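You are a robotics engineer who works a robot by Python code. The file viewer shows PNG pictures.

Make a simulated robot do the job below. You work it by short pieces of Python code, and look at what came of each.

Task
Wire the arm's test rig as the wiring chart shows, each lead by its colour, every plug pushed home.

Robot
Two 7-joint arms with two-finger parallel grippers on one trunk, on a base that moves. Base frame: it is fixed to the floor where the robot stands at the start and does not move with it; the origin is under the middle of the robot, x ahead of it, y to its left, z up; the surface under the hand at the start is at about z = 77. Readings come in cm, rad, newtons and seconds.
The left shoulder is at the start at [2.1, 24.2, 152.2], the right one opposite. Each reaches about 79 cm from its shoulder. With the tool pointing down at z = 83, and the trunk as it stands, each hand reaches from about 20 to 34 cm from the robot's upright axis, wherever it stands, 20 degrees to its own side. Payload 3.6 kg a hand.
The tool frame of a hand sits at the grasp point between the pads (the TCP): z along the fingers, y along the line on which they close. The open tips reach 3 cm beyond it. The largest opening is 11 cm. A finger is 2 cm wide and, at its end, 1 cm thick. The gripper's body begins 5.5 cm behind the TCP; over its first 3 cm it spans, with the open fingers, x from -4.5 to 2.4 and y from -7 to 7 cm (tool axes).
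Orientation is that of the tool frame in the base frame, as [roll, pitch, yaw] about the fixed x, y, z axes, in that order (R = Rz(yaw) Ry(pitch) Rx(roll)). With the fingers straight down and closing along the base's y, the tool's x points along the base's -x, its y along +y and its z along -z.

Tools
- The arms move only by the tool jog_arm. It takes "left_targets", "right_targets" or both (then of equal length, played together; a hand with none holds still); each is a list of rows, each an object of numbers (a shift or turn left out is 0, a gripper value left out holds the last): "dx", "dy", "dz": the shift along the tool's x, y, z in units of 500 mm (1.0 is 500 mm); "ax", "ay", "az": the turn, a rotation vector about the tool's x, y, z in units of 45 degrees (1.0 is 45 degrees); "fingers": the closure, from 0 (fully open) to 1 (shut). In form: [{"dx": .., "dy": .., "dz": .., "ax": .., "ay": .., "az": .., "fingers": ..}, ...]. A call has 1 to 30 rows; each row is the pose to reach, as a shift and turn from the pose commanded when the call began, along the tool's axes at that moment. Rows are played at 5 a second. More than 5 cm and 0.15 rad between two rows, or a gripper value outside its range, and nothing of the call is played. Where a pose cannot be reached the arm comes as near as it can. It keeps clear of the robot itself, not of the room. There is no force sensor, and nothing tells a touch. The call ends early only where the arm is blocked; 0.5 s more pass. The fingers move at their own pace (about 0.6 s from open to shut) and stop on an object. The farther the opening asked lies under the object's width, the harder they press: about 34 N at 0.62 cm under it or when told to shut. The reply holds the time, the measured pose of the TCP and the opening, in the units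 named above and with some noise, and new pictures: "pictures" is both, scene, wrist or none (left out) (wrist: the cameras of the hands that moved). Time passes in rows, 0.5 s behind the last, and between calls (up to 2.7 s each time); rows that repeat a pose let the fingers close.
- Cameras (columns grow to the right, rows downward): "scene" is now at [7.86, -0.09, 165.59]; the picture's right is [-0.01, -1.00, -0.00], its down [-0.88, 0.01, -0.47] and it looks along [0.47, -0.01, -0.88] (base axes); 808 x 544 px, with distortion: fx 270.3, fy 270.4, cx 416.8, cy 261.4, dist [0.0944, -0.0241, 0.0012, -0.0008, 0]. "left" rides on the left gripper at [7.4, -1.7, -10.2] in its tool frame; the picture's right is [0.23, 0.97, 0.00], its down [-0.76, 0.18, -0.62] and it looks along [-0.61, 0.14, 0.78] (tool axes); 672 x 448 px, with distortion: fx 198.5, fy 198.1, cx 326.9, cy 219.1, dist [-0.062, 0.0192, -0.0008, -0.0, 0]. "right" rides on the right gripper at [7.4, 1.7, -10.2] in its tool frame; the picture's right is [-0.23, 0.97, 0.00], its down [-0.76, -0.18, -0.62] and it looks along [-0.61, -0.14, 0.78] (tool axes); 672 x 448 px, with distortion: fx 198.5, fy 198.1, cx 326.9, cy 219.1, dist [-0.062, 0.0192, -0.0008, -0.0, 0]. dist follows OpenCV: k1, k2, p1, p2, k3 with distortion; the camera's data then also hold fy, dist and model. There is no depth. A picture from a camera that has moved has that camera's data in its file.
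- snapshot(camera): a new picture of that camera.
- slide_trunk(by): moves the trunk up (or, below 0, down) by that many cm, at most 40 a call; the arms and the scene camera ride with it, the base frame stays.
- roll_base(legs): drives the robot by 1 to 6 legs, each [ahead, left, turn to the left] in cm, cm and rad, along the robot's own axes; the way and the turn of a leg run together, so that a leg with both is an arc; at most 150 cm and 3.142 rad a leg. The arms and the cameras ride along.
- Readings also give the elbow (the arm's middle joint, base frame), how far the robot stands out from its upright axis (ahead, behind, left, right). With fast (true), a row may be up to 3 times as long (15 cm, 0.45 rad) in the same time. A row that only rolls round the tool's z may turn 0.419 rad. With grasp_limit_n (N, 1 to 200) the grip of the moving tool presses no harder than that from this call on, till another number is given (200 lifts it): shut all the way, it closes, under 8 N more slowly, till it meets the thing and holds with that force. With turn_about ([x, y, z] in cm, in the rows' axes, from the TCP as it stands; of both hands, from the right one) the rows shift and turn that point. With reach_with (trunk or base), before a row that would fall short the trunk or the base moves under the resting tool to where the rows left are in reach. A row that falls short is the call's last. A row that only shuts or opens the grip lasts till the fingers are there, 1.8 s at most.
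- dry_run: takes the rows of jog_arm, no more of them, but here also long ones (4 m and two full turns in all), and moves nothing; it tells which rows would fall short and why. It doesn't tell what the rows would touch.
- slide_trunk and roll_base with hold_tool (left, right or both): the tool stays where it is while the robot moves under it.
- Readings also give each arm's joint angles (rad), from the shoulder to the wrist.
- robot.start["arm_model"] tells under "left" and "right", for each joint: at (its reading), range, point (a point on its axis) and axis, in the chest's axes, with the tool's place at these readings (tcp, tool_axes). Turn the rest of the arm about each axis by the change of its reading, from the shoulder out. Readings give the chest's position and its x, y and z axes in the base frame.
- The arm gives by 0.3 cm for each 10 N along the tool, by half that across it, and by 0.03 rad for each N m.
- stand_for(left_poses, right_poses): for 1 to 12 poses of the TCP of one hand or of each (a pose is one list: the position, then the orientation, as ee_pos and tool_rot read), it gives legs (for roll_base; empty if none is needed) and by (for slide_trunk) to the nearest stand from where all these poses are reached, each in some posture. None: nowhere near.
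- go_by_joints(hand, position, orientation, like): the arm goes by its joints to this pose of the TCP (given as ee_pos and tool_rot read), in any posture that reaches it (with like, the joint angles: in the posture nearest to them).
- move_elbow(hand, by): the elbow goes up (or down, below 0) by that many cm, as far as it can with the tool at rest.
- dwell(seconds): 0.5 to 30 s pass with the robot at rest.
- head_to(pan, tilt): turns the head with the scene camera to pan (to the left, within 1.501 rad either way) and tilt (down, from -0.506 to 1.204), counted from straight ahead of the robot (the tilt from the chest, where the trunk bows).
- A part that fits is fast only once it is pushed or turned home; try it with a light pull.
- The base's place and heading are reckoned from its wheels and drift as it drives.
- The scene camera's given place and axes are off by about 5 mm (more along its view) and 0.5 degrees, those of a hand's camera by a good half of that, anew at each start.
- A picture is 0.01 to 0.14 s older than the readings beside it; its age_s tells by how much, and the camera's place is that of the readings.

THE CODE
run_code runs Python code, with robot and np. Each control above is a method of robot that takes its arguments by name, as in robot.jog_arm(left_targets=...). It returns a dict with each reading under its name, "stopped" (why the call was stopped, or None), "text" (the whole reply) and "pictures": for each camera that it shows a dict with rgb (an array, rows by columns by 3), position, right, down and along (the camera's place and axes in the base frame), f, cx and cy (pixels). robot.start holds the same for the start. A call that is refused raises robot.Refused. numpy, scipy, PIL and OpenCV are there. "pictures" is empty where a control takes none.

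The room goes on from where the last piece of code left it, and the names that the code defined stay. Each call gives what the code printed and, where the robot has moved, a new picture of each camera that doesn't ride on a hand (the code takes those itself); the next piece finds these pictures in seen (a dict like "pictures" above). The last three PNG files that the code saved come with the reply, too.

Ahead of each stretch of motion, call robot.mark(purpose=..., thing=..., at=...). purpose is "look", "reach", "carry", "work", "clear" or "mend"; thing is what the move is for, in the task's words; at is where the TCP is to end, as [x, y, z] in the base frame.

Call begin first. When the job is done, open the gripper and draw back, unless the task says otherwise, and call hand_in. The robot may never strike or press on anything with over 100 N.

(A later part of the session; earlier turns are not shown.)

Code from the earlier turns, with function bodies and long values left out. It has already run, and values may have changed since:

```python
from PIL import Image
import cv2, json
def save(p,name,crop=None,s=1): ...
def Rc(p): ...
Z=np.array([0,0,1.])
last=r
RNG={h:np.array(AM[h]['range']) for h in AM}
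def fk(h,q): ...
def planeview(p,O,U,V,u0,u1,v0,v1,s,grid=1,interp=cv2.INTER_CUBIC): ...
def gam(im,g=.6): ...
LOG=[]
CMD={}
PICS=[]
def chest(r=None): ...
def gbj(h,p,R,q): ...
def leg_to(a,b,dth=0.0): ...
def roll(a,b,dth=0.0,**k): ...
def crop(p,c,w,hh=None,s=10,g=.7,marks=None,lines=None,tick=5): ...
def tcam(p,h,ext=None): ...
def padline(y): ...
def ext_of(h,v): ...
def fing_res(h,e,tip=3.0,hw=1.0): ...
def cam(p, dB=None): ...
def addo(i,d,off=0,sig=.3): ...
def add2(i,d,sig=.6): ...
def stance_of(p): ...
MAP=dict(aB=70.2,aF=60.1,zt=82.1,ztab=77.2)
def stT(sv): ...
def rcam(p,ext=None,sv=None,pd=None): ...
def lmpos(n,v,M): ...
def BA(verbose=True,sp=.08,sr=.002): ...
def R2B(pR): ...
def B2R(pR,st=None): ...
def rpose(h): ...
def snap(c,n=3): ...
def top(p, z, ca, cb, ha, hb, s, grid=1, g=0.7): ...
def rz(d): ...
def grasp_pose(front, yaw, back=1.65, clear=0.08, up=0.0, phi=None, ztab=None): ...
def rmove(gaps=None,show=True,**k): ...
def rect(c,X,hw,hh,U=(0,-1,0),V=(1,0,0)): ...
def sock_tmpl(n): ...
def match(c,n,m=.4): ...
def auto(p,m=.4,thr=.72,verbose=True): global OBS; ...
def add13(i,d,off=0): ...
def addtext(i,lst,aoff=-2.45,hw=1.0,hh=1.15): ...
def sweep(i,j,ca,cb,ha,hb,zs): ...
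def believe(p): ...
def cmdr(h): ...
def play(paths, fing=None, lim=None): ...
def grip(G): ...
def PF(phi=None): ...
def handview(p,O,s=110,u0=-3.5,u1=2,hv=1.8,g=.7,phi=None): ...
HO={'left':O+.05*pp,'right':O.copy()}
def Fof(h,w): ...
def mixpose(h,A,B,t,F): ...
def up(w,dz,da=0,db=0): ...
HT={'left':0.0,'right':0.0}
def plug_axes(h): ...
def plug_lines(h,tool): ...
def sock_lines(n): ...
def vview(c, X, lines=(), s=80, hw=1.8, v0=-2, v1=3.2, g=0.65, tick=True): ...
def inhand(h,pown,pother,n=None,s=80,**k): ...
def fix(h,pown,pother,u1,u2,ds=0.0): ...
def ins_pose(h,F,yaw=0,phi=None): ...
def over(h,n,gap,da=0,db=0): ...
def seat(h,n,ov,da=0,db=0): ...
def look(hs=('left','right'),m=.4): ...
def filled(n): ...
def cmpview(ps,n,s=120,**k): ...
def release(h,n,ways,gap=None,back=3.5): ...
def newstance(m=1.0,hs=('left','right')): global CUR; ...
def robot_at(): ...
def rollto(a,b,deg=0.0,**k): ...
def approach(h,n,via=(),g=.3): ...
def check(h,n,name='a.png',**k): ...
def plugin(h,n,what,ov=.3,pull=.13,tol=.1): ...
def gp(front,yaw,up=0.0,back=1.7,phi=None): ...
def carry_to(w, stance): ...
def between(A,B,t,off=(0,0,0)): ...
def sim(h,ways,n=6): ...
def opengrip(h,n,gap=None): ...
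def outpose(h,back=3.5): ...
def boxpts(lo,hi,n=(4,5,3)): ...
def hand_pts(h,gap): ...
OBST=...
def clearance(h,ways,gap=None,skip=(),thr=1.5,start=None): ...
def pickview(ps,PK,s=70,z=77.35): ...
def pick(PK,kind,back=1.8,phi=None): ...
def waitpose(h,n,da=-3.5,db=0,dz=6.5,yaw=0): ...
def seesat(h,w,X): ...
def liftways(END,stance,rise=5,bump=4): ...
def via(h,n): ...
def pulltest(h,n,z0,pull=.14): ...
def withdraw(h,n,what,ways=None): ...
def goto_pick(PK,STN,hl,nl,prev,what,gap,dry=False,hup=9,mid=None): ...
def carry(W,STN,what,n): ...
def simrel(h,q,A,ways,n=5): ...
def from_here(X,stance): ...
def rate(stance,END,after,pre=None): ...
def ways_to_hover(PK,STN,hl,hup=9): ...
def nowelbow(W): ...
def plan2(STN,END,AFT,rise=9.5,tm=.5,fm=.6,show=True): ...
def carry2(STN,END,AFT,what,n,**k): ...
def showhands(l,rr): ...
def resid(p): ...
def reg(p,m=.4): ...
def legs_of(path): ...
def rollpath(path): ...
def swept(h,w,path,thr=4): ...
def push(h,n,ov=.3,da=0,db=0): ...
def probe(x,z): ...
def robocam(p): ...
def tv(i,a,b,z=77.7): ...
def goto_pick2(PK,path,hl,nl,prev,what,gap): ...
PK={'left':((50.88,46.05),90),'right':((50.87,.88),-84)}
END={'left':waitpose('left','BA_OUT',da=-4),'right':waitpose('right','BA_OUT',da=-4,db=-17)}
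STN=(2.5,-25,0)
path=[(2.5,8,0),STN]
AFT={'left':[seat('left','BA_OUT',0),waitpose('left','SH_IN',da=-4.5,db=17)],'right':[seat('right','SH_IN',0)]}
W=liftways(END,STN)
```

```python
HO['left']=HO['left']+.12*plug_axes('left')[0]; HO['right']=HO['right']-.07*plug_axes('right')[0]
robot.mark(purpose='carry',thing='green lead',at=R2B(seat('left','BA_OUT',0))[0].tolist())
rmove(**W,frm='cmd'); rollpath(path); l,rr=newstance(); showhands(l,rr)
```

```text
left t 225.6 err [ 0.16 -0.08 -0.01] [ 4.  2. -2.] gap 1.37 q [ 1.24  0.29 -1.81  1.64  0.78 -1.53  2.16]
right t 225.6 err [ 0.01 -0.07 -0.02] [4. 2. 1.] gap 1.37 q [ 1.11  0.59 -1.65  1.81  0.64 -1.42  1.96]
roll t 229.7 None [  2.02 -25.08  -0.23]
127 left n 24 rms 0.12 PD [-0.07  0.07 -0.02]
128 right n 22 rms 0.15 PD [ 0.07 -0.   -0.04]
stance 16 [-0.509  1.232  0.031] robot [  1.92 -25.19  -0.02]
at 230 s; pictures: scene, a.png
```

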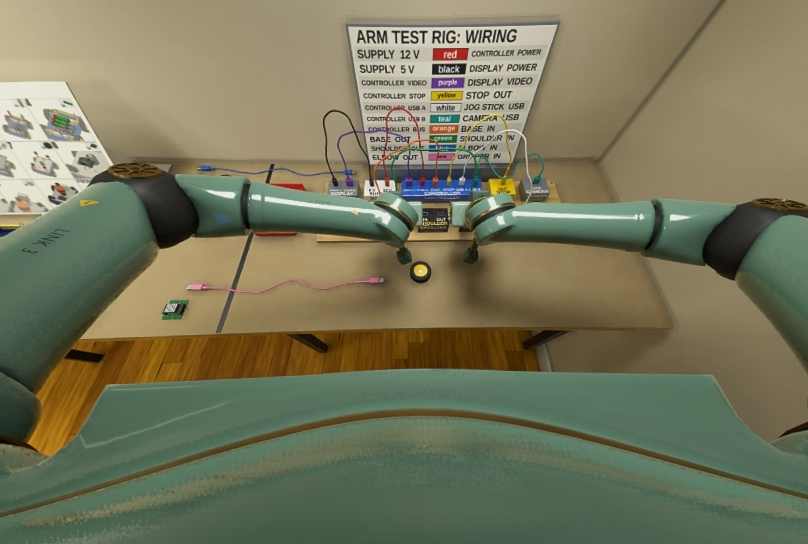

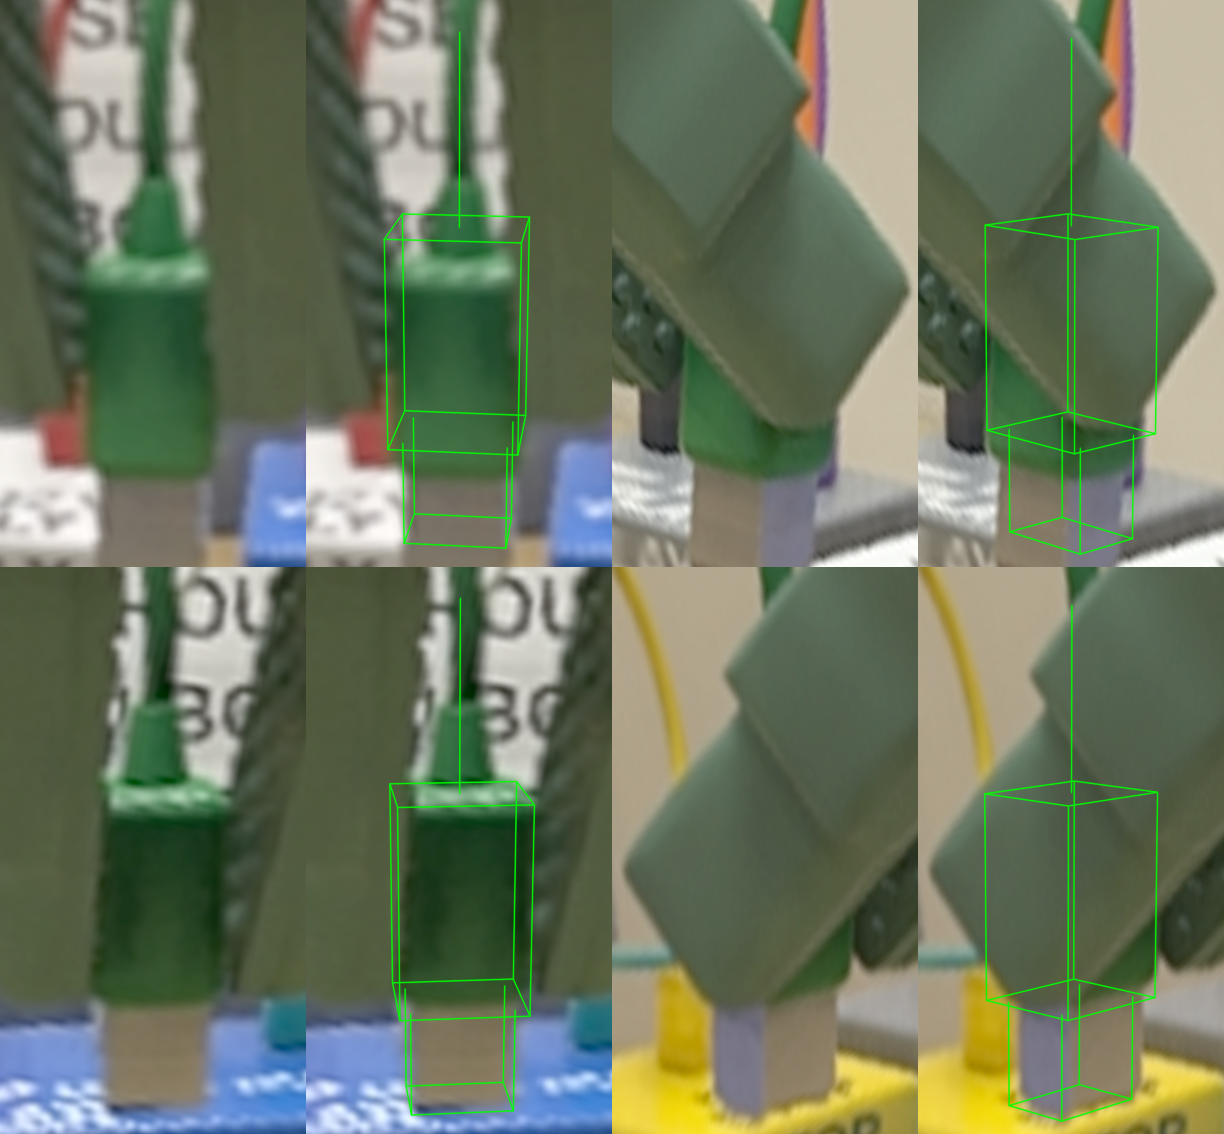

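```python
HT['left']=-.03; fix('left',l,rr,0,-.11,.38); fix('right',rr,l,.03,.1,-.04)
v=via('left','BA_OUT'); print(clearance('left',v+[over('left','BA_OUT',1.6),seat('left','BA_OUT',0)],skip=['front']))
approach('left','BA_OUT',v,g=.45); po,pt=check('left','BA_OUT',v0=-2.6,v1=4.6,s=100)
```

```text
left dy -0.019 dn 0.171 y 0.021 n over corner 0.539 s 2.312
right dy -0.017 dn 0.122 y -0.057 n over corner 0.547 s 1.69
{}
left t 231.0 err [ 0.15 -0.12 -0.02] [ 5.  1. -1.] gap 1.37 q [ 1.18  0.2  -1.85  1.34  0.64 -1.28  2.07]
129 left n 16 rms 0.13 seen-cmd [ 0.06 -0.06 -0.07] [ 2. -0. -0.] PD [-0.08  0.05 -0.05]
130 right n 17 rms 0.12 seen-cmd [ 0.03 -0.1   0.01] [ 2. -0.  0.] PD [ 0.05  0.03 -0.1 ]
tip-socket [ 0.063 -0.053  0.384]
at 231 s; pictures: scene, a.png
```

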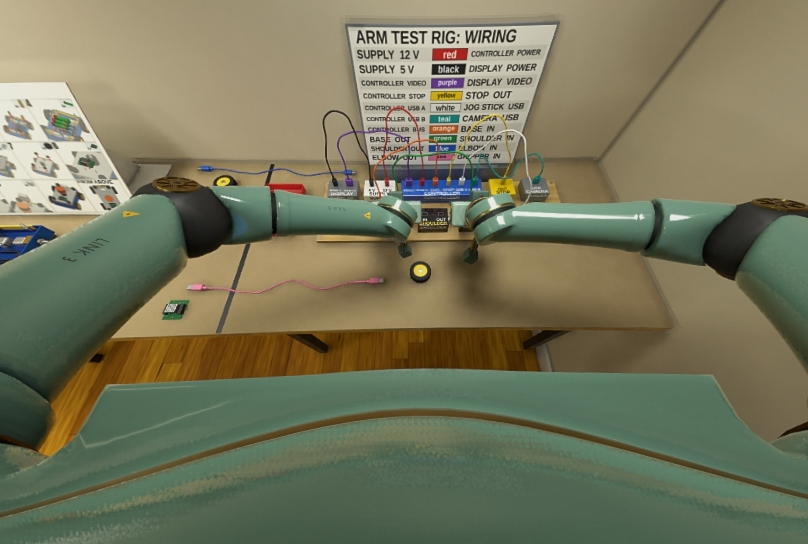

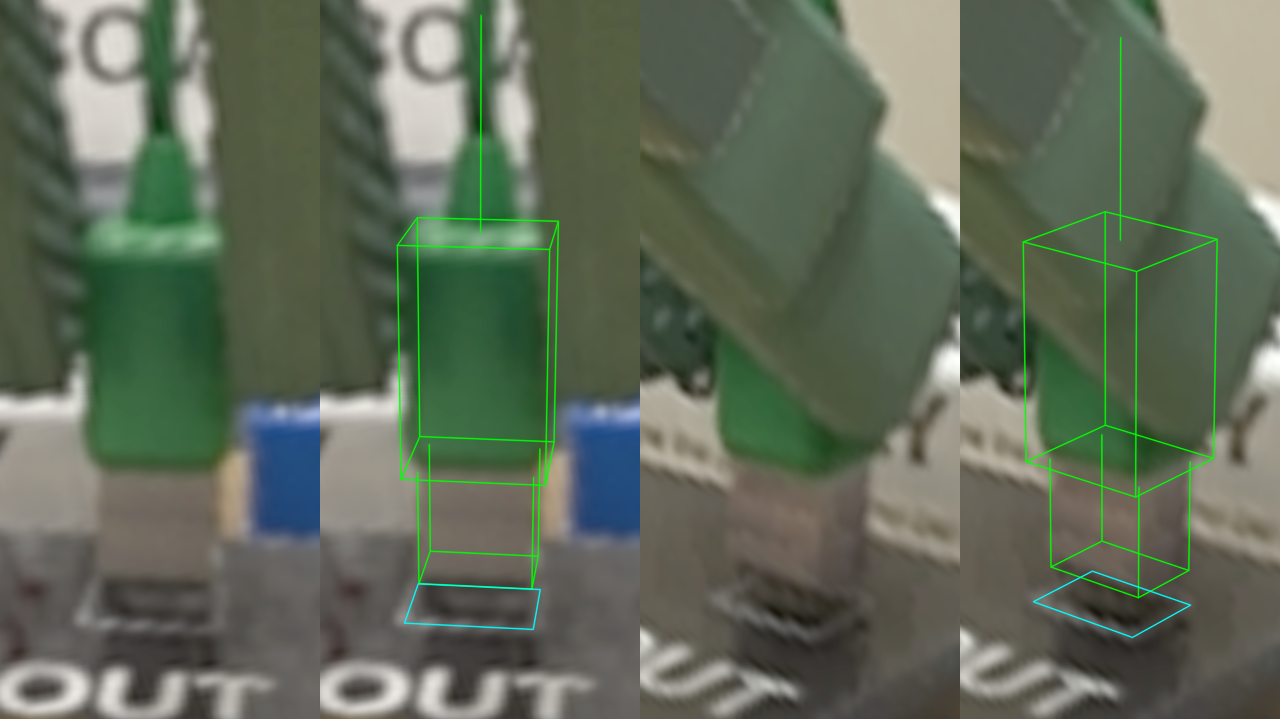

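```python
fix('left',po,pt,0,-.02,-.02)
ok=plugin('left','BA_OUT','green lead, plug into BASE OUT',ov=.55,pull=.18); print(ok); Image.open('a.png').save('b.png')
o=seat('left','BA_OUT',0); w=[waitpose('left','BA_OUT',da=-5,db=2,dz=5.5),waitpose('left','SH_IN',da=-4.5,db=17)]
cl=clearance('left',[(o[0]-3.5*o[1][:,2],o[1])]+w,2.2,skip=['BA_OUT','front'],start=o); print(cl)
v=[over('right','SH_IN',3.8,da=-1.2,db=-1)]
if ok and min(cl.values(),default=9)>.6:
    withdraw('left','BA_OUT','green lead',w)
    robot.mark(purpose='carry',thing='green lead',at=R2B(seat('right','SH_IN',0))[0].tolist())
    approach('right','SH_IN',v,g=.4); po,pt=check('right','SH_IN',v0=-2.6,v1=.6)
```

```text
left dy -0.004 dn 0.037 y 0.017 n over corner 0.575 s 2.292
left t 232.6 read-cmd [-0.32 -0.06  0.73] [  2. -13.   2.] gap 1.37
131 left n 9 rms 0.13 seen-cmd [-0.25 -0.04  0.57] [  2. -12.   1.] PD [ 0.06  0.02 -0.16]
PUSH F-socket [-0.023 -0.03   0.052]
left t 233.2 read-cmd [-0.1  -0.06 -0.  ] [ 2. -3.  0.] gap 1.37
132 left n 11 rms 0.16 seen-cmd [-0.05 -0.03 -0.15] [ 1. -4. -0.] PD [ 0.06  0.03 -0.15]
PULL F-socket [-0.032 -0.024  0.06 ] rise 0.008
True
{'fing:BA_IN': 1.42}
left t 234.0 read-cmd [-0.04 -0.08  0.08] [ 3. -1.  1.] gap 2.19
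left t 235.5 err [-0.08 -0.16  0.08] [ 2. -1. -2.] gap 2.19 q [ 1.26  0.59 -1.86  1.84  0.64 -1.41  2.13]
right t 237.3 err [-0.03 -0.1   0.05] [4. 2. 4.] gap 1.37 q [ 1.06  0.21 -1.65  1.31  0.58 -1.29  1.91]
133 left n 17 rms 0.15 seen-cmd [-0.08  0.    0.11] [ 2. -2.  1.] PD [-0.05  0.14  0.06]
134 right n 17 rms 0.17 seen-cmd [-0.03 -0.02 -0.03] [5. 1. 2.] PD [ 0.    0.08 -0.07]
tip-socket [-0.034  0.006  0.372]
at 237 s; pictures: scene, b.png, a.png
```

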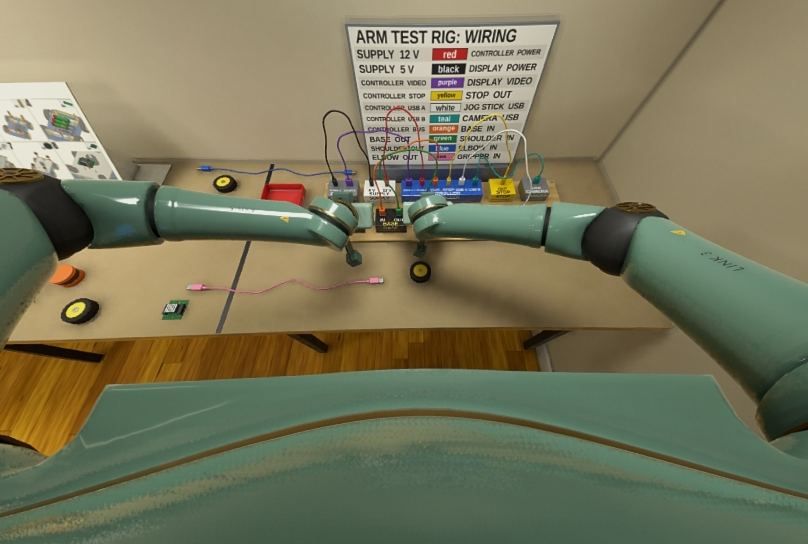

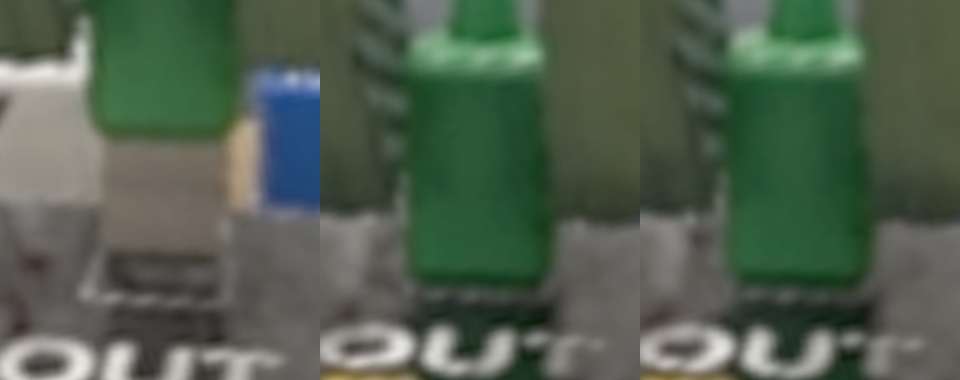

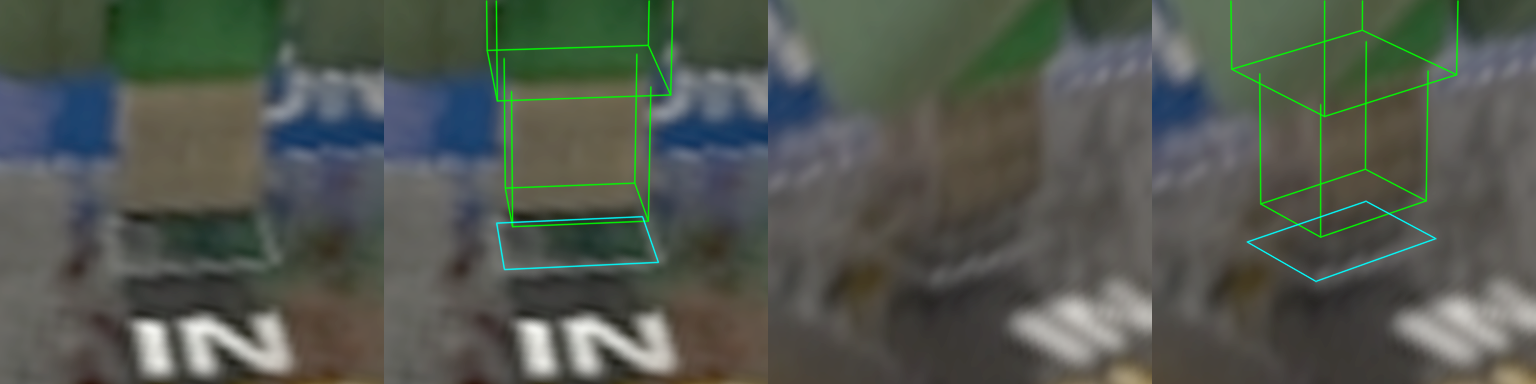

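```python
ok=plugin('right','SH_IN','green lead, plug into SHOULDER IN',ov=.6,pull=.18); print(ok)
l,=look(['left'])
def rowview(p,row,b0,b1,s=70,dn=0,v1=3.6,g=.65):
    # the plane of the plugs' front faces, with lines at the box top and 2.3 cm over it
    im=gam(planeview(rcam(p),[MAP['a'+row]-dn,0,MAP['zt']],[0,-1,0],Z,-b0,-b1,-.8,v1,s,0),g).copy()
    for v in(0,2.3):
        y=int(round((v1-v)*s))
        for x in range(0,im.shape[1],12): cv2.circle(im,(x,y),1,(0,255,255),-1)
    return im
save(rowview(l,'F',-14.5,-24.5,130,.55),'b.png')
```

```text
right t 239.1 read-cmd [-0.18 -0.1   0.56] [-3. -4.  3.] gap 1.37
135 right n 9 rms 0.15 seen-cmd [-0.19  0.    0.55] [-5. -3.  3.] PD [-0.    0.1  -0.01]
PUSH F-socket [ 0.023 -0.006 -0.045]
right t 239.8 read-cmd [ 0.05 -0.12 -0.19] [-1.  6.  4.] gap 1.37
136 right n 11 rms 0.15 seen-cmd [ 0.04 -0.02 -0.21] [-2.  6.  4.] PD [-0.01  0.1  -0.01]
PULL F-socket [ 0.022 -0.011 -0.04 ] rise 0.005
True
137 left n 16 rms 0.15 seen-cmd [-0.04  0.05  0.1 ] [ 1. -1.  1.] PD [-0.03  0.02 -0.07]
at 240 s; pictures: scene, a.png, b.png
```

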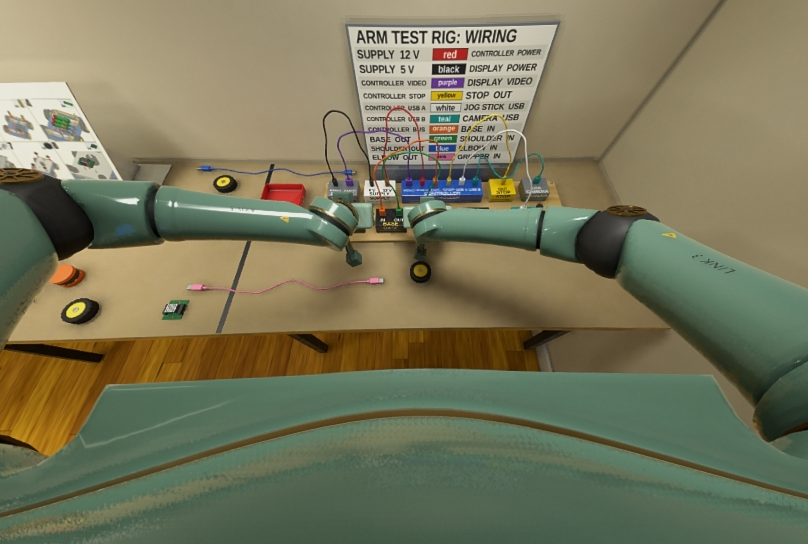

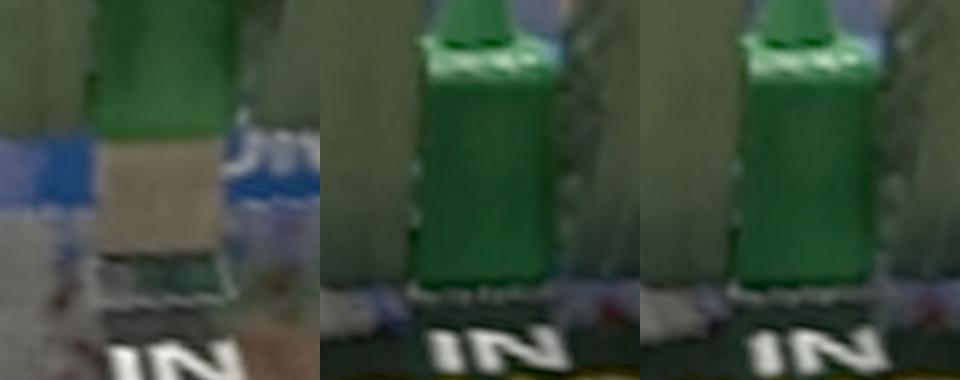

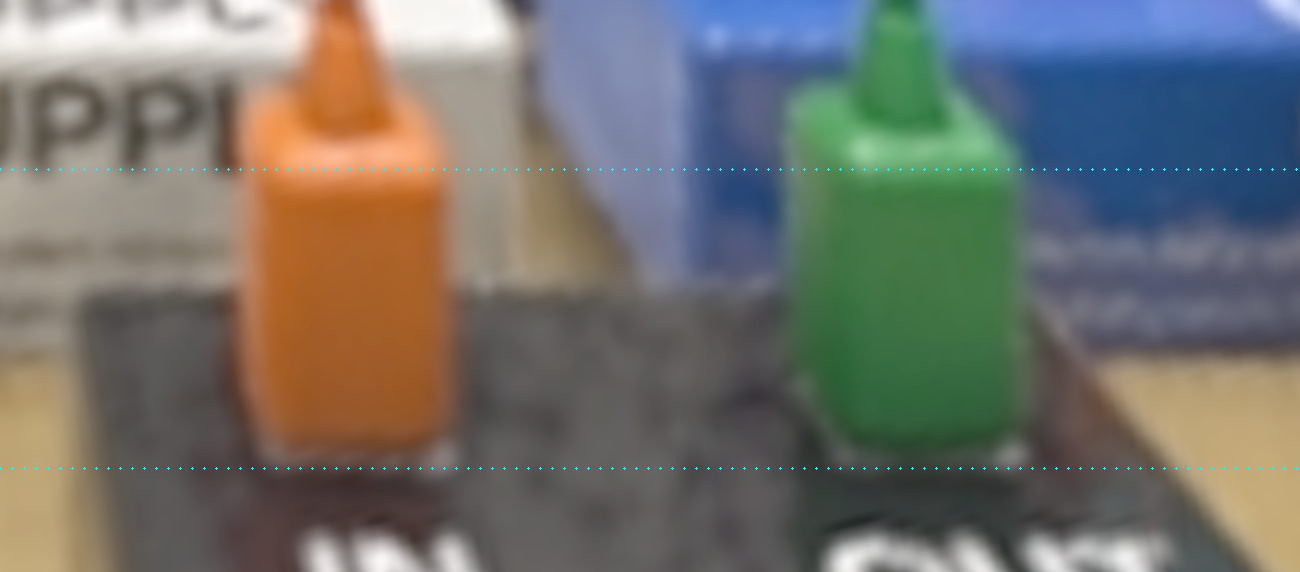

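```python
OBST['wallB']=((84.2,-200,0),(99,200,250)); OBST['blackarch']=((69.5,-15,82),(71.5,-2.5,103)); OBST['chart']=((77,-57,76),(84,-11,125)); OBST['roverchart']=((62,47,76),(84,100,108))
def arm_pts(h,q,stance):
    c,Q=chest(); pts=fk(h,q)[2]; P_=np.array([from_here(B2R((c+Q@x,np.eye(3)))[0],stance) for x in pts[[1,3,5]]]); return P_
def armclear(P_):
    X=np.vstack([P_[1]+np.outer(np.linspace(0,1,12),P_[2]-P_[1])]); out={}
    for n in('wallB','blackarch','chart','roverchart'):
        lo,hi=OBST[n]; d=np.linalg.norm(np.maximum(np.maximum(np.array(lo)-X,X-np.array(hi)),0),axis=1).min()-5.0
        if d<6: out[n]=round(float(d),1)
    return out
BG=dict(front=(78.6,-6.35),yaw=-85)
def blue_ways():
    g=gp(**BG,back=1.75)
    H0=gp((58,8),-85,up=17); H1=gp((74,7),-85,up=13); H2=gp((78.4,-3),-85,up=7); H3=gp(**BG,back=1.75,up=5)
    return H0,H1,H2,H3,g
H0,H1,H2,H3,g=blue_ways()
print(clearance('right',[H1,H2,H3,g],3.8,skip=['table'],start=H0,thr=3))
L1=up(g,10,-.7,5); L2=gp((77,6),-85,up=28,phi=np.radians(38)); L3=gp((76,14),-85,up=44,phi=np.radians(30))
print(clearance('right',[L1,L2,L3],1.4,skip=['table'],start=g,thr=3))
S0=seat('right','SH_IN',0); o=(S0[0]-3.5*S0[1][:,2],S0[1])
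for st in [(15,12,45),(14,15,50),(13,15,60),(15,18,40),(14,20,55),(12,20,65)]:
    E=carry_to(H0,st); pre=[o,between(o,E,.5,(0,0,2)),E]
    o1=simrel('right',np.array(last['right_joint angles']),cmdr('right'),pre); o2=simrel('right',o1[-1][0],E,[carry_to(w,st) for w in(H1,H2,H3,g,L1,L2,L3)])
    qs=np.array([t[0] for t in o1+o2]); print(st,'pre',E[0].round(0),'elb',round(min(t[2][1] for t in o1)),'mar %.2f q4 %.2f q6 %.2f..%.2f err %.3f'%(np.minimum(qs-RNG['right'][:,0],RNG['right'][:,1]-qs).min(),qs[:,3].min(),qs[:,5].min(),qs[:,5].max(),max(t[1] for t in o1+o2)),'grasp',o2[19][0].round(2),armclear(arm_pts('right',o2[19][0],st)),'top',o2[-1][0].round(2))
```

```text
{'fing:board': 0.97, 'fing:back': 2.45, 'fing:wallB': 2.38, 'body:back': 2.62, 'body:tray': 1.88, 'body:wallB': 0.8, 'body:blackarch': 1.78, 'body:DPOW': 2.26, 'body:DPOWcable': 2.97, 'cam:blackarch': 2.71}
{'fing:board': 2.18, 'body:tray': 2.25, 'body:wallB': 0.87, 'body:blackarch': 2.08, 'body:DPOW': 2.79, 'cam:blackarch': 2.69}
(15, 12, 45) pre [ 32. -56.  97.] elb -69 mar 0.03 q4 0.98 q6 -2.76..-1.28 err 0.047 grasp [ 0.94  0.85 -1.63  0.98  1.58 -1.81  0.09] {'wallB': 2.1, 'blackarch': -0.7} top [ 2.46  0.63 -2.54  1.44  2.79 -2.21  0.3 ]
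(14, 15, 50) pre [ 27. -61.  97.] elb -74 mar 0.03 q4 1.07 q6 -2.80..-1.28 err 0.000 grasp [ 0.9   1.02 -1.7   1.07  1.59 -1.67  0.05] {'wallB': 2.1, 'blackarch': 1.0} top [ 2.56  0.87 -2.54  1.54  2.83 -2.44  0.48]
(13, 15, 60) pre [ 21. -66.  97.] elb -79 mar 0.03 q4 1.14 q6 -2.77..-1.28 err 0.229 grasp [ 0.86  1.2  -1.86  1.14  1.66 -1.45  0.04] {'wallB': 2.1, 'blackarch': 3.3} top [ 2.72  1.25 -2.54  1.69  2.68 -2.65  0.69]
(15, 18, 40) pre [ 30. -58.  97.] elb -71 mar 0.04 q4 0.97 q6 -2.78..-1.28 err 0.000 grasp [ 0.95  0.85 -1.66  0.97  1.51 -1.74 -0.01] {'wallB': 2.1, 'blackarch': 0.6} top [ 2.36  0.74 -2.29  1.46  2.83 -2.48  0.48]
(14, 20, 55) pre [ 20. -66.  97.] elb -79 mar 0.03 q4 1.16 q6 -2.74..-1.28 err 0.247 grasp [ 0.88  1.2  -1.89  1.16  1.6  -1.43  0.01] {'wallB': 2.1, 'blackarch': 3.7} top [ 2.76  1.28 -2.54  1.78  2.63 -2.63  0.63]
(12, 20, 65) pre [ 13. -70.  97.] elb -81 mar 0.03 q4 1.12 q6 -2.78..-1.15 err 0.000 grasp [ 0.84  1.31 -2.1   1.12  1.72 -1.15 -0.09] {'wallB': 2.1} top [ 0.42  2.01 -0.33  1.77  2.83 -2.65  0.57]
at 240 s; pictures: none, as the robot has not moved
```

```python
def summ(h,o):
    qs=np.array([t[0] for t in o]); m=np.minimum(qs-RNG[h][:,0],RNG[h][:,1]-qs).min(0); return 'mar %.2f(j%d) q4 %.2f q6 %.2f..%.2f err %.3f end %s'%(m.min(),m.argmin()+1,qs[:,3].min(),qs[:,5].min(),qs[:,5].max(),max(t[1] for t in o),qs[-1].round(2))
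rad=np.radians
for st in [(14,17,48)]:
    E=carry_to(H0,st); pre=[o,between(o,E,.5,(0,0,2)),E]
    o1=simrel('right',np.array(last['right_joint angles']),cmdr('right'),pre); print('pre',summ('right',o1))
    o2=simrel('right',o1[-1][0],E,[carry_to(w,st) for w in(H1,H2,H3,g)]); print('reach',summ('right',o2),armclear(arm_pts('right',o2[-1][0],st)),arm_pts('right',o2[-1][0],st).round(0).tolist())
    for yaw,ph,hh,bb in [(-40,46,47,12),(-40,35,44,12),(-20,46,47,14),(-20,35,44,14),(0,46,47,16),(-40,46,37,14),(-40,56,49,12)]:
        L=[up(g,10,-.5,5),gp((79,7),(yaw-85)/2,up=26,phi=rad((46+ph)/2)),gp((80,bb),yaw,up=hh,phi=rad(ph))]
        o3=simrel('right',o2[-1][0],carry_to(g,st),[carry_to(w,st) for w in L]); print(yaw,ph,hh,summ('right',o3),arm_pts('right',o3[-1][0],st)[1].round(0))
```

```text
pre mar 0.40(j4) q4 1.29 q6 -2.38..-1.28 err 0.000 end [ 1.49  1.   -2.03  2.11  2.35 -2.38  1.28]
reach mar 0.47(j6) q4 1.05 q6 -2.40..-1.65 err 0.000 end [ 0.91  1.01 -1.71  1.05  1.57 -1.65  0.02] {'wallB': 2.1, 'blackarch': 1.2} [[35.0, 4.0, 128.0], [63.0, -2.0, 115.0], [77.0, 10.0, 93.0]]
-40 46 47 mar 0.04(j6) q4 1.14 q6 -2.82..-1.74 err 0.000 end [ 2.51  1.13 -2.23  1.94  2.46 -2.79  0.13] [ 63.  -6. 138.]
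-40 35 44 mar 0.06(j6) q4 1.14 q6 -2.81..-1.74 err 0.000 end [ 2.22  1.25 -1.88  1.89  2.5  -2.81  0.08] [ 64.  -7. 134.]
-20 46 47 mar 0.07(j6) q4 1.14 q6 -2.79..-1.74 err 0.000 end [ 2.12  1.3  -1.69  2.1   2.26 -2.78 -0.21] [ 64.  -8. 133.]
-20 35 44 mar 0.15(j6) q4 1.14 q6 -2.71..-1.74 err 0.000 end [ 1.8   1.33 -1.34  2.02  2.28 -2.71 -0.33] [ 64.  -9. 130.]
0 46 47 mar 0.27(j4) q4 1.14 q6 -2.47..-1.74 err 0.000 end [ 1.75  1.42 -1.24  2.2   1.9  -2.38 -0.87] [ 63. -11. 130.]
-40 46 37 mar 0.04(j6) q4 1.14 q6 -2.82..-1.74 err 0.000 end [ 1.89  1.18 -1.79  1.97  2.27 -2.82  0.28] [ 65.  -4. 131.]
-40 56 49 mar 0.05(j6) q4 1.14 q6 -2.82..-1.74 err 0.000 end [ 2.61  1.03 -2.4   1.98  2.45 -2.81  0.22] [ 62.  -4. 141.]
at 240 s; pictures: none, as the robot has not moved
```

```python
print(clearance('left',[H1,H2,H3,g],3.8,skip=['table'],start=H0,thr=2.5))
ql=np.array(last['left_joint angles']); A=cmdr('left')
def lay_ways(a=49,b0=20,yaw=-90): return [gp((a,b0),yaw,up=46),gp((a,b0-3),yaw,up=40),gp((a,b0-14),yaw,up=29),gp((a,b0-26),yaw,up=15),gp((a,b0-34),yaw,up=4),gp((a,b0-36),yaw,up=0)]
for st in [(14,0,-40),(14,5,-45),(14,-5,-35),(13,8,-55)]:
    E=carry_to(H0,st); pre=[between(A,E,.5,(-3,0,3)),E]
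    o1=simrel('left',ql,A,pre,8); print(st,'pre',E[0].round(0),summ('left',o1))
    o2=simrel('left',o1[-1][0],E,[carry_to(w,st) for w in(H1,H2,H3,g)]); print('   reach',summ('left',o2),armclear(arm_pts('left',o2[-1][0],st)),arm_pts('left',o2[-1][0],st).round(0).tolist())
    L=[up(g,10,-.5,5),gp((77.5,4),-85,up=28),gp((76.5,10),-85,up=47),gp((66,14),-85,up=47)]
    o3=simrel('left',o2[-1][0],carry_to(g,st),[carry_to(w,st) for w in L]); print('   lift',summ('left',o3),arm_pts('left',o3[-1][0],st)[1].round(0))
    for s2 in [(8,5,0)]:
        o4=simrel('left',o3[-1][0],carry_to(L[-1],st),[carry_to(w,s2) for w in lay_ways()]); print('   lay',summ('left',o4),'hand after roll',from_here(carry_to(L[-1],st)[0],s2).round(0))
```

```text
{'fing:board': 0.97, 'fing:back': 2.45, 'fing:wallB': 2.38, 'body:tray': 1.88, 'body:wallB': 0.8, 'body:blackarch': 1.78, 'body:DPOW': 2.26, 'cam:wallB': 1.94}
(14, 0, -40) pre [28. 12. 97.] mar 0.04(j7) q4 1.93 q6 -1.45..-0.12 err 0.000 end [ 1.19  1.91 -1.99  2.26  2.42 -0.23  1.72]
   reach mar 0.03(j3) q4 0.92 q6 -0.67..-0.30 err 0.060 end [ 0.76  0.89 -1.31  0.92  2.73 -0.67  1.63] {'wallB': 2.1} [[33.0, 15.0, 128.0], [59.0, 23.0, 111.0], [77.0, 10.0, 93.0]]
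   lift mar 0.03(j5) q4 1.03 q6 -1.60..-0.60 err 0.000 end [ 1.5   2.11 -1.09  2.01  2.83 -1.55  2.77] [ 41.  45. 131.]
   lay mar 0.05(j5) q4 0.80 q6 -1.51..-0.40 err 0.000 end [ 0.94 -0.12 -1.71  0.8   1.97 -0.53  2.22] hand after roll [ 37.  51. 127.]
(14, 5, -45) pre [28. 10. 97.] mar 0.05(j7) q4 1.93 q6 -1.46..-0.70 err 0.000 end [-1.1   0.89  0.64  2.33  1.67 -0.74  2.59]
   reach mar 0.12(j1) q4 0.97 q6 -0.91..-0.73 err 0.000 end [ 0.4   0.71 -0.41  0.97  1.93 -0.91  2.06] {'wallB': 2.1} [[34.0, 18.0, 128.0], [55.0, 25.0, 105.0], [77.0, 10.0, 93.0]]
   lift mar 0.03(j1) q4 1.09 q6 -1.65..-0.79 err 0.119 end [-1.12  1.03  1.74  2.1   2.69 -1.65  2.96] [ 45.  47. 123.]
   lay mar 0.03(j2) q4 1.95 q6 -1.60..0.05 err 1.657 end [-1.12  2.54  0.63  2.19  2.83  0.05  1.53] hand after roll [ 36.  50. 127.]
(14, -5, -35) pre [28. 13. 97.] mar 0.11(j4) q4 1.93 q6 -1.44..-0.30 err 0.000 end [ 1.19  1.9  -1.95  2.17  2.6  -0.4   1.59]
   reach mar 0.03(j3) q4 0.82 q6 -0.96..-0.46 err 0.026 end [ 0.58  0.75 -0.74  0.82  2.26 -0.96  1.83] {'wallB': 2.1} [[32.0, 12.0, 128.0], [54.0, 20.0, 108.0], [77.0, 10.0, 93.0]]
   lift mar 0.03(j5) q4 0.95 q6 -1.87..-0.92 err 0.000 end [ 1.96  1.96 -1.36  1.89  2.83 -1.87  2.96] [ 42.  41. 126.]
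   lay mar 0.05(j5) q4 0.80 q6 -1.77..-0.49 err 0.000 end [ 0.92 -0.12 -1.65  0.8   1.9  -0.56  2.24] hand after roll [ 38.  53. 127.]
(13, 8, -55) pre [25. 13. 97.] mar 0.05(j4) q4 1.94 q6 -1.47..-0.76 err 0.085 end [-1.01  0.52  0.74  2.35  1.7  -1.01  2.6 ]
   reach mar 0.20(j1) q4 1.04 q6 -1.07..-0.98 err 0.000 end [ 0.17  0.68 -0.01  1.04  1.8  -0.98  2.12] {'wallB': 2.1} [[35.0, 18.0, 128.0], [54.0, 25.0, 104.0], [77.0, 10.0, 93.0]]
   lift mar 0.03(j7) q4 1.15 q6 -1.71..-0.98 err 0.146 end [-1.12  0.82  1.82  2.13  2.7  -1.7   2.97] [ 45.  47. 122.]
   lay mar 0.03(j2) q4 1.95 q6 -1.64..0.05 err 1.756 end [-1.12  2.54  0.64  2.2   2.83  0.05  1.06] hand after roll [ 31.  53. 127.]
at 240 s; pictures: none, as the robot has not moved
```

```python
import inspect
sc=snap('scene'); l,rr=look()
print(sc.keys())
save(sc,'a.png',s=2); save(l,'b.png',s=2); save(rr,'c.png',s=2)
print(last['text'])
print([ (p['id'],p['cam'],p.get('st')) for p in PICS if p['cam']=='scene'])
```

```text
139 left n 16 rms 0.15 seen-cmd [-0.04  0.05  0.1 ] [ 1. -1.  1.] PD [-0.03  0.02 -0.07]
140 right n 11 rms 0.15 seen-cmd [ 0.04 -0.01 -0.21] [-2.  6.  4.] PD [-0.01  0.1  -0.01]
dict_keys(['position', 'right', 'down', 'along', 'f', 'cx', 'cy', 'fy', 'dist', 'model', 'age_s', 'rgb', 'cam', 'rd', 'id', 'st'])
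time: 239.8
left_ee_pos: [55.61, -0.17, 92.0]
left_tool_rot: [3.139, 0.798, -2.94]
left_finger_gap: 2.19
left_joint angles: [1.262, 0.588, -1.857, 1.841, 0.639, -1.412, 2.128]
left_elbow: [29.87, 20.6, 116.94]
right_ee_pos: [63.56, -15.96, 84.8]
right_tool_rot: [-3.14, 0.762, -2.932]
right_finger_gap: 1.37
right_joint angles: [1.049, 0.185, -1.676, 1.253, 0.562, -1.239, 1.904]
right_elbow: [43.37, -44.35, 109.9]
right joints allow a turn about the tool's z of: [1.92, -5.411]
trunk travel left (down, up): [-39.4, 36.9]
robot x, y, heading: [8.31, -23.61, 0.206]
stands out: [58.3, 30.7, 46.0, 33.8]
chest position: [11.16, -23.36, 128.02]
chest axes: [[0.9768, 0.1998, -0.0771], [-0.2004, 0.9797, -0.0003], [0.0755, 0.0157, 0.997]]
head pan, tilt: [-0.012, 1.08]
[(4, 'scene', 0), (81, 'scene', 10), (138, 'scene', 16)]
at 240 s; pictures: a.png, b.png, c.png
```

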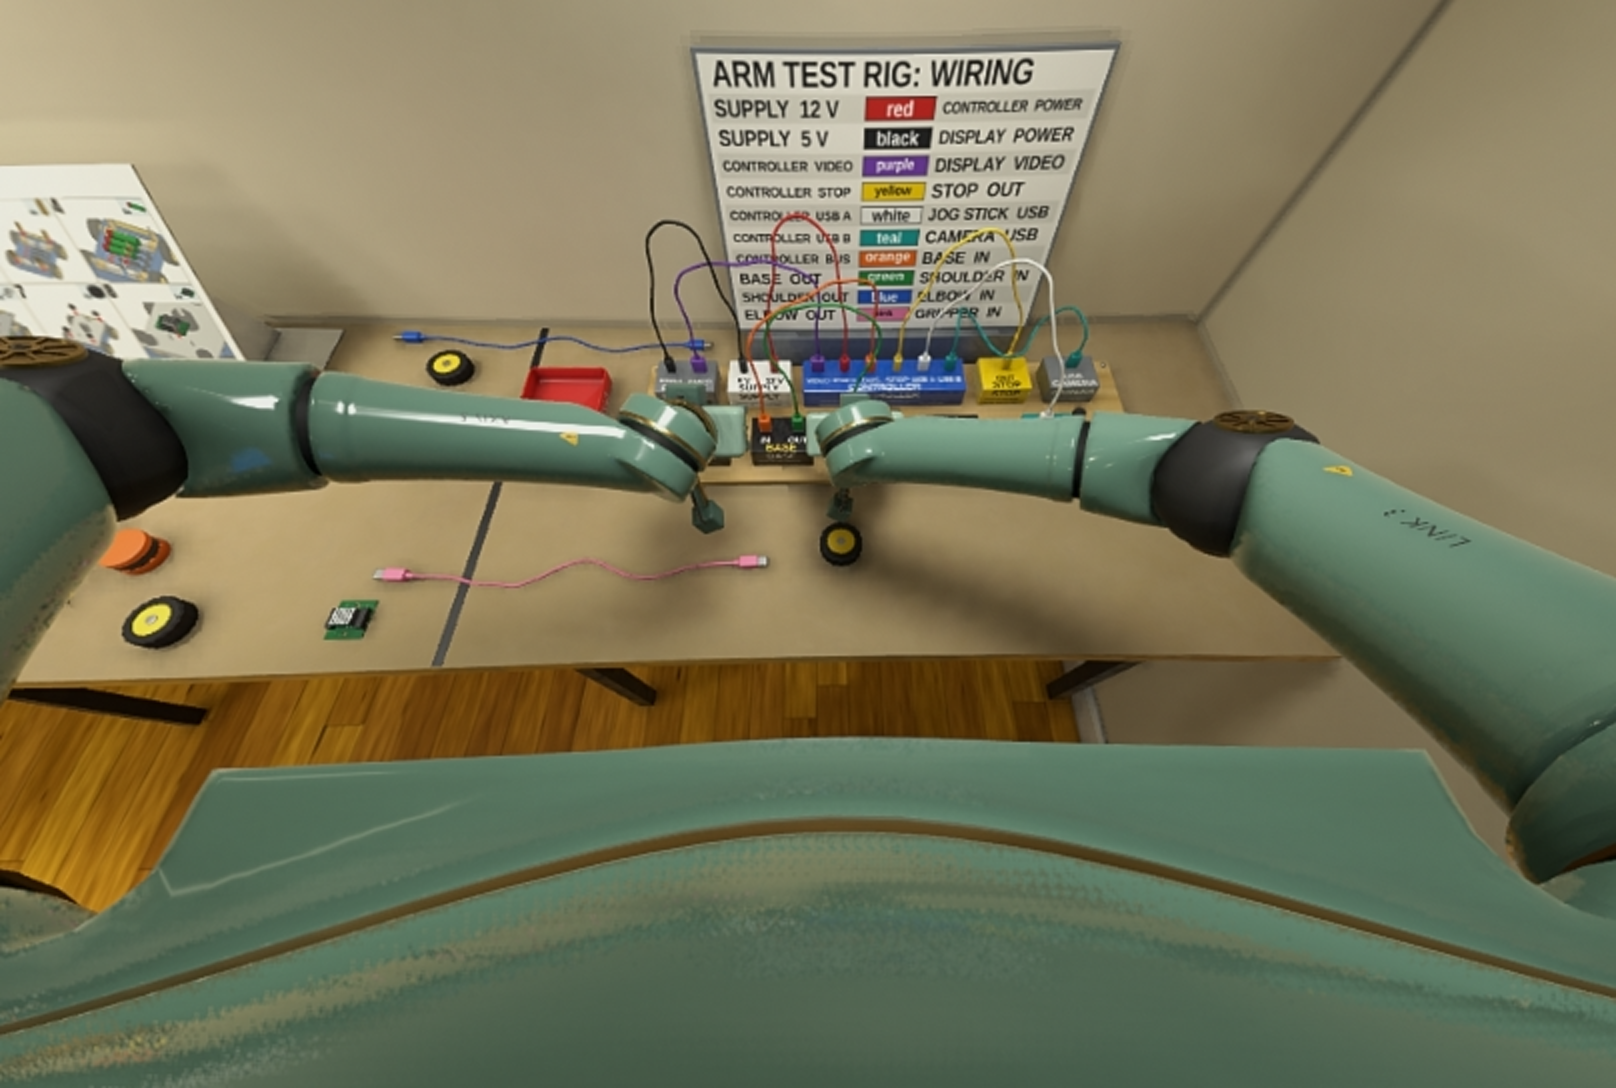

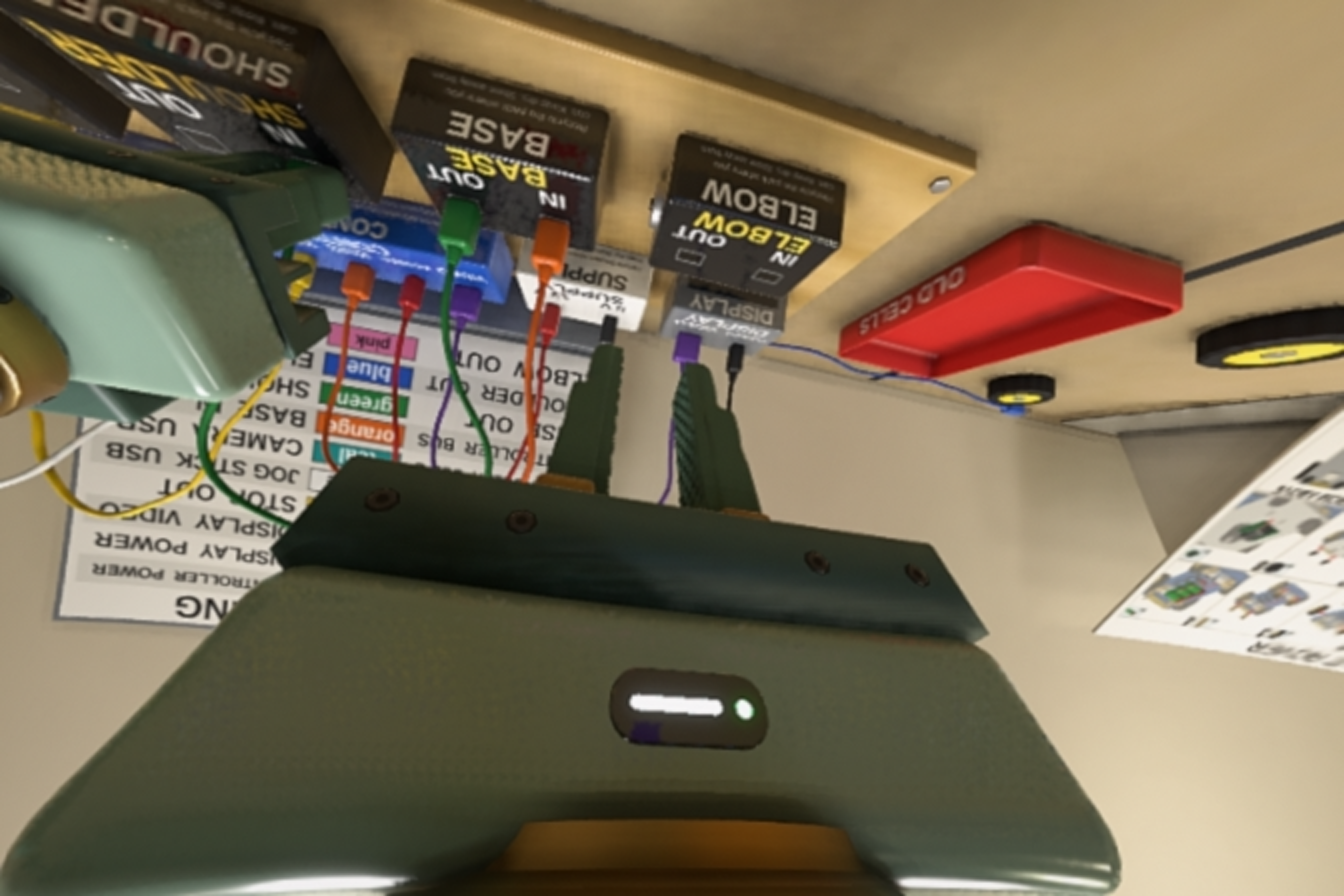

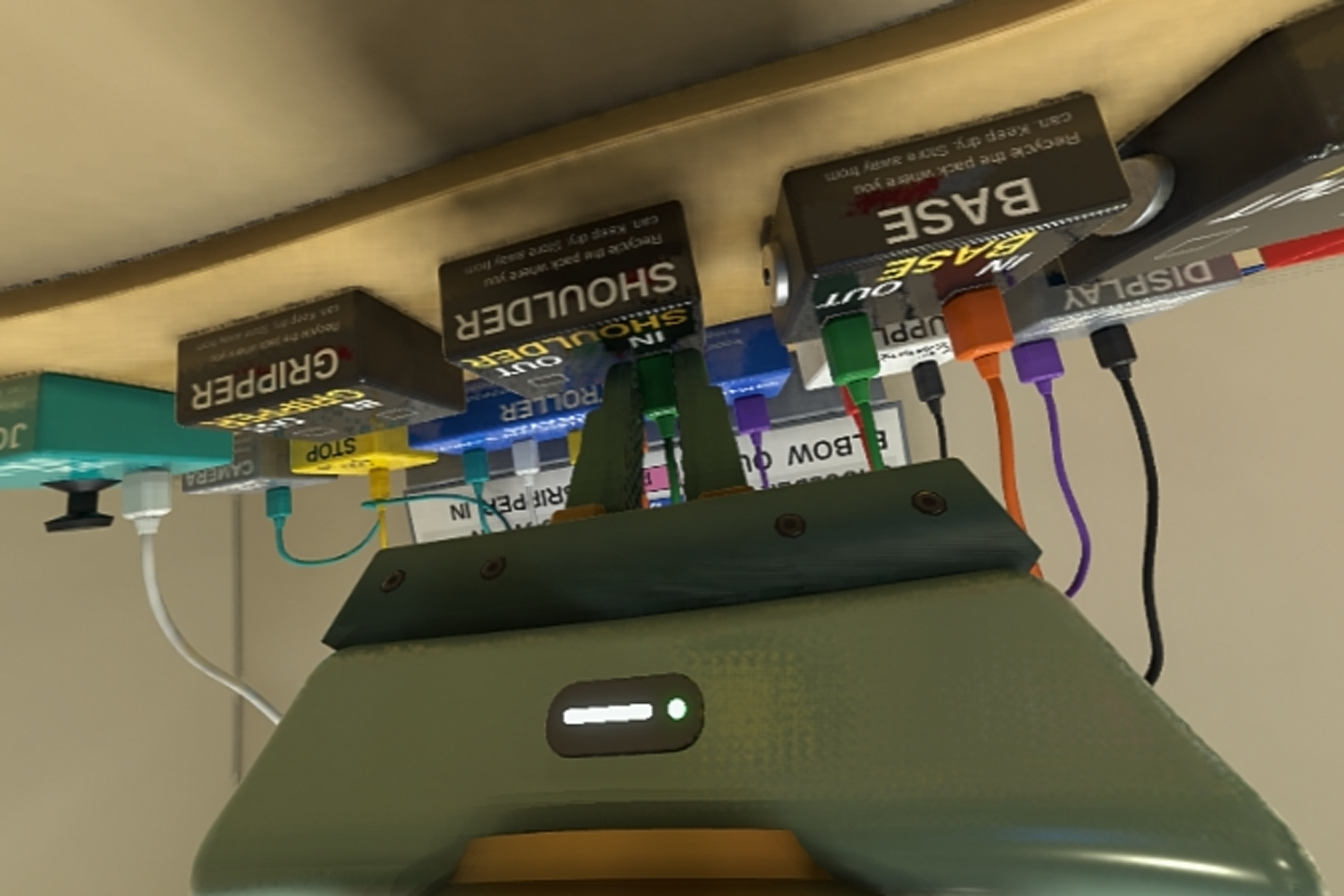

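```python
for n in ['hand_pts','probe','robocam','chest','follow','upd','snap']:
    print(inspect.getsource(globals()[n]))
print(robot.start['text'])
x,R,pts,axs=fk('left',np.array(last['left_joint angles'])); print(pts.round(1),x, [np.linalg.norm(pts[i+1]-pts[i]).round(1) for i in range(6)], np.linalg.norm(pts[3]-pts[1]),np.linalg.norm(pts[5]-pts[3]),np.linalg.norm(x-pts[5]))
print(type(LOG),len(LOG))
for r_ in LOG[:14]:
    try: print(r_['time'],r_['stands out'],r_['chest position'],r_['trunk travel left (down, up)'])
    except Exception as e: print(e, type(r_)); break
```

```text
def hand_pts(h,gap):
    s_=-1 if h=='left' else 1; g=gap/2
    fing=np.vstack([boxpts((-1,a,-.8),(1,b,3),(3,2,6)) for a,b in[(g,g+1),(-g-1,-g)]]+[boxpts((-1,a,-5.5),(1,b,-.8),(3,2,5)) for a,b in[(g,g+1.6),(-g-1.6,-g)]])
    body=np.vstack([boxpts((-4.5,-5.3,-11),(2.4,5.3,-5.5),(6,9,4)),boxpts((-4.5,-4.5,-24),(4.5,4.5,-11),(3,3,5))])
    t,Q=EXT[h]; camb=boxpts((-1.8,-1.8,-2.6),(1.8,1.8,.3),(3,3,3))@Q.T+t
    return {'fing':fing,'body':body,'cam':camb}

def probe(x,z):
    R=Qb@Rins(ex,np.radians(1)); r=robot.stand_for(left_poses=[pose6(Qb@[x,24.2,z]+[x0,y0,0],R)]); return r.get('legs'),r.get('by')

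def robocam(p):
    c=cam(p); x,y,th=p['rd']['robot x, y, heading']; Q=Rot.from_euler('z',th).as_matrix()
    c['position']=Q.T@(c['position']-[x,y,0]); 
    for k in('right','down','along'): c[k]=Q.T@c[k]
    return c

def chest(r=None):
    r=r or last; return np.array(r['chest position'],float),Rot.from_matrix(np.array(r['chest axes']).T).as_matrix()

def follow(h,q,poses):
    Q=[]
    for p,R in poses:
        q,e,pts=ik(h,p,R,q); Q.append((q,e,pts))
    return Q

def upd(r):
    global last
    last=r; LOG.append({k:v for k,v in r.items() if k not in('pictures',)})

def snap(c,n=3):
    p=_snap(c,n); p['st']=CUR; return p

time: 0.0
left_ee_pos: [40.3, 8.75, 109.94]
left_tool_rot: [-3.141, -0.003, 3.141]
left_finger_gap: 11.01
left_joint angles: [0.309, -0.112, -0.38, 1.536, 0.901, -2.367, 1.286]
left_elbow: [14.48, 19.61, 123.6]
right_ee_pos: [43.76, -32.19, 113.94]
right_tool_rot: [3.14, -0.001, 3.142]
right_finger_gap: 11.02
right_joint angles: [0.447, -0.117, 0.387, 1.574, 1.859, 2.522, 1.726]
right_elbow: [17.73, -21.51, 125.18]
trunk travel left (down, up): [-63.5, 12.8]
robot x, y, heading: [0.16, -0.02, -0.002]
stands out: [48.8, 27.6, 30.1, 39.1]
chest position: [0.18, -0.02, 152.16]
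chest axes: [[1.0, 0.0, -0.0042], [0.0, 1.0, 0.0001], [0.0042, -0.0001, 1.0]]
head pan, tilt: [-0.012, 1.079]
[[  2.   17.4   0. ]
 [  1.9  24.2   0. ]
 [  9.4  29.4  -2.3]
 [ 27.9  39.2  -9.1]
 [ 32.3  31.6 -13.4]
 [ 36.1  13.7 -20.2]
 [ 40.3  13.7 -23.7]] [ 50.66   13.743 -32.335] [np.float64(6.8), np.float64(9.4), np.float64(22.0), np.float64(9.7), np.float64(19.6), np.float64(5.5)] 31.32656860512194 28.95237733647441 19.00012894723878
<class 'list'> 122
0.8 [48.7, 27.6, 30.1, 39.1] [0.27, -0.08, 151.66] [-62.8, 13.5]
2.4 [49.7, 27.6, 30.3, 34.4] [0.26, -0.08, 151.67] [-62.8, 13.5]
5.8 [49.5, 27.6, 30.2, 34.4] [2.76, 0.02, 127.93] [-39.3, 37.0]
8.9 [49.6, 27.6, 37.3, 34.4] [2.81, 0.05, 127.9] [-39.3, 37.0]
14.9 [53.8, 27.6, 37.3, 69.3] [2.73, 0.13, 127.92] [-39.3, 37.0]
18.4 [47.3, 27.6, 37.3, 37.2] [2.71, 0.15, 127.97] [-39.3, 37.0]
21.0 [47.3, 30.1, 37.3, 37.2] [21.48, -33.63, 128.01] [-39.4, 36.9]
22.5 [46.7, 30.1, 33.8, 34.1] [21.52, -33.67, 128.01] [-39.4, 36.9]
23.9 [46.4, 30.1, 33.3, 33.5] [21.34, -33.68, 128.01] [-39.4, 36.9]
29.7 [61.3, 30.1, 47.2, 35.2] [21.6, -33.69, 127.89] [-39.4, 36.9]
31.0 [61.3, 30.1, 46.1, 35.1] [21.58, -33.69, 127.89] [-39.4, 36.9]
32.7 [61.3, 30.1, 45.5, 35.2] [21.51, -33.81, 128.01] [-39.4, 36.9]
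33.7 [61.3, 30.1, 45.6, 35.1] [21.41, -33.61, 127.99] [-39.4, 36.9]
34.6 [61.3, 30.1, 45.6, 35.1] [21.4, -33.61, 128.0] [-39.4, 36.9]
at 240 s; pictures: none, as the robot has not moved
```

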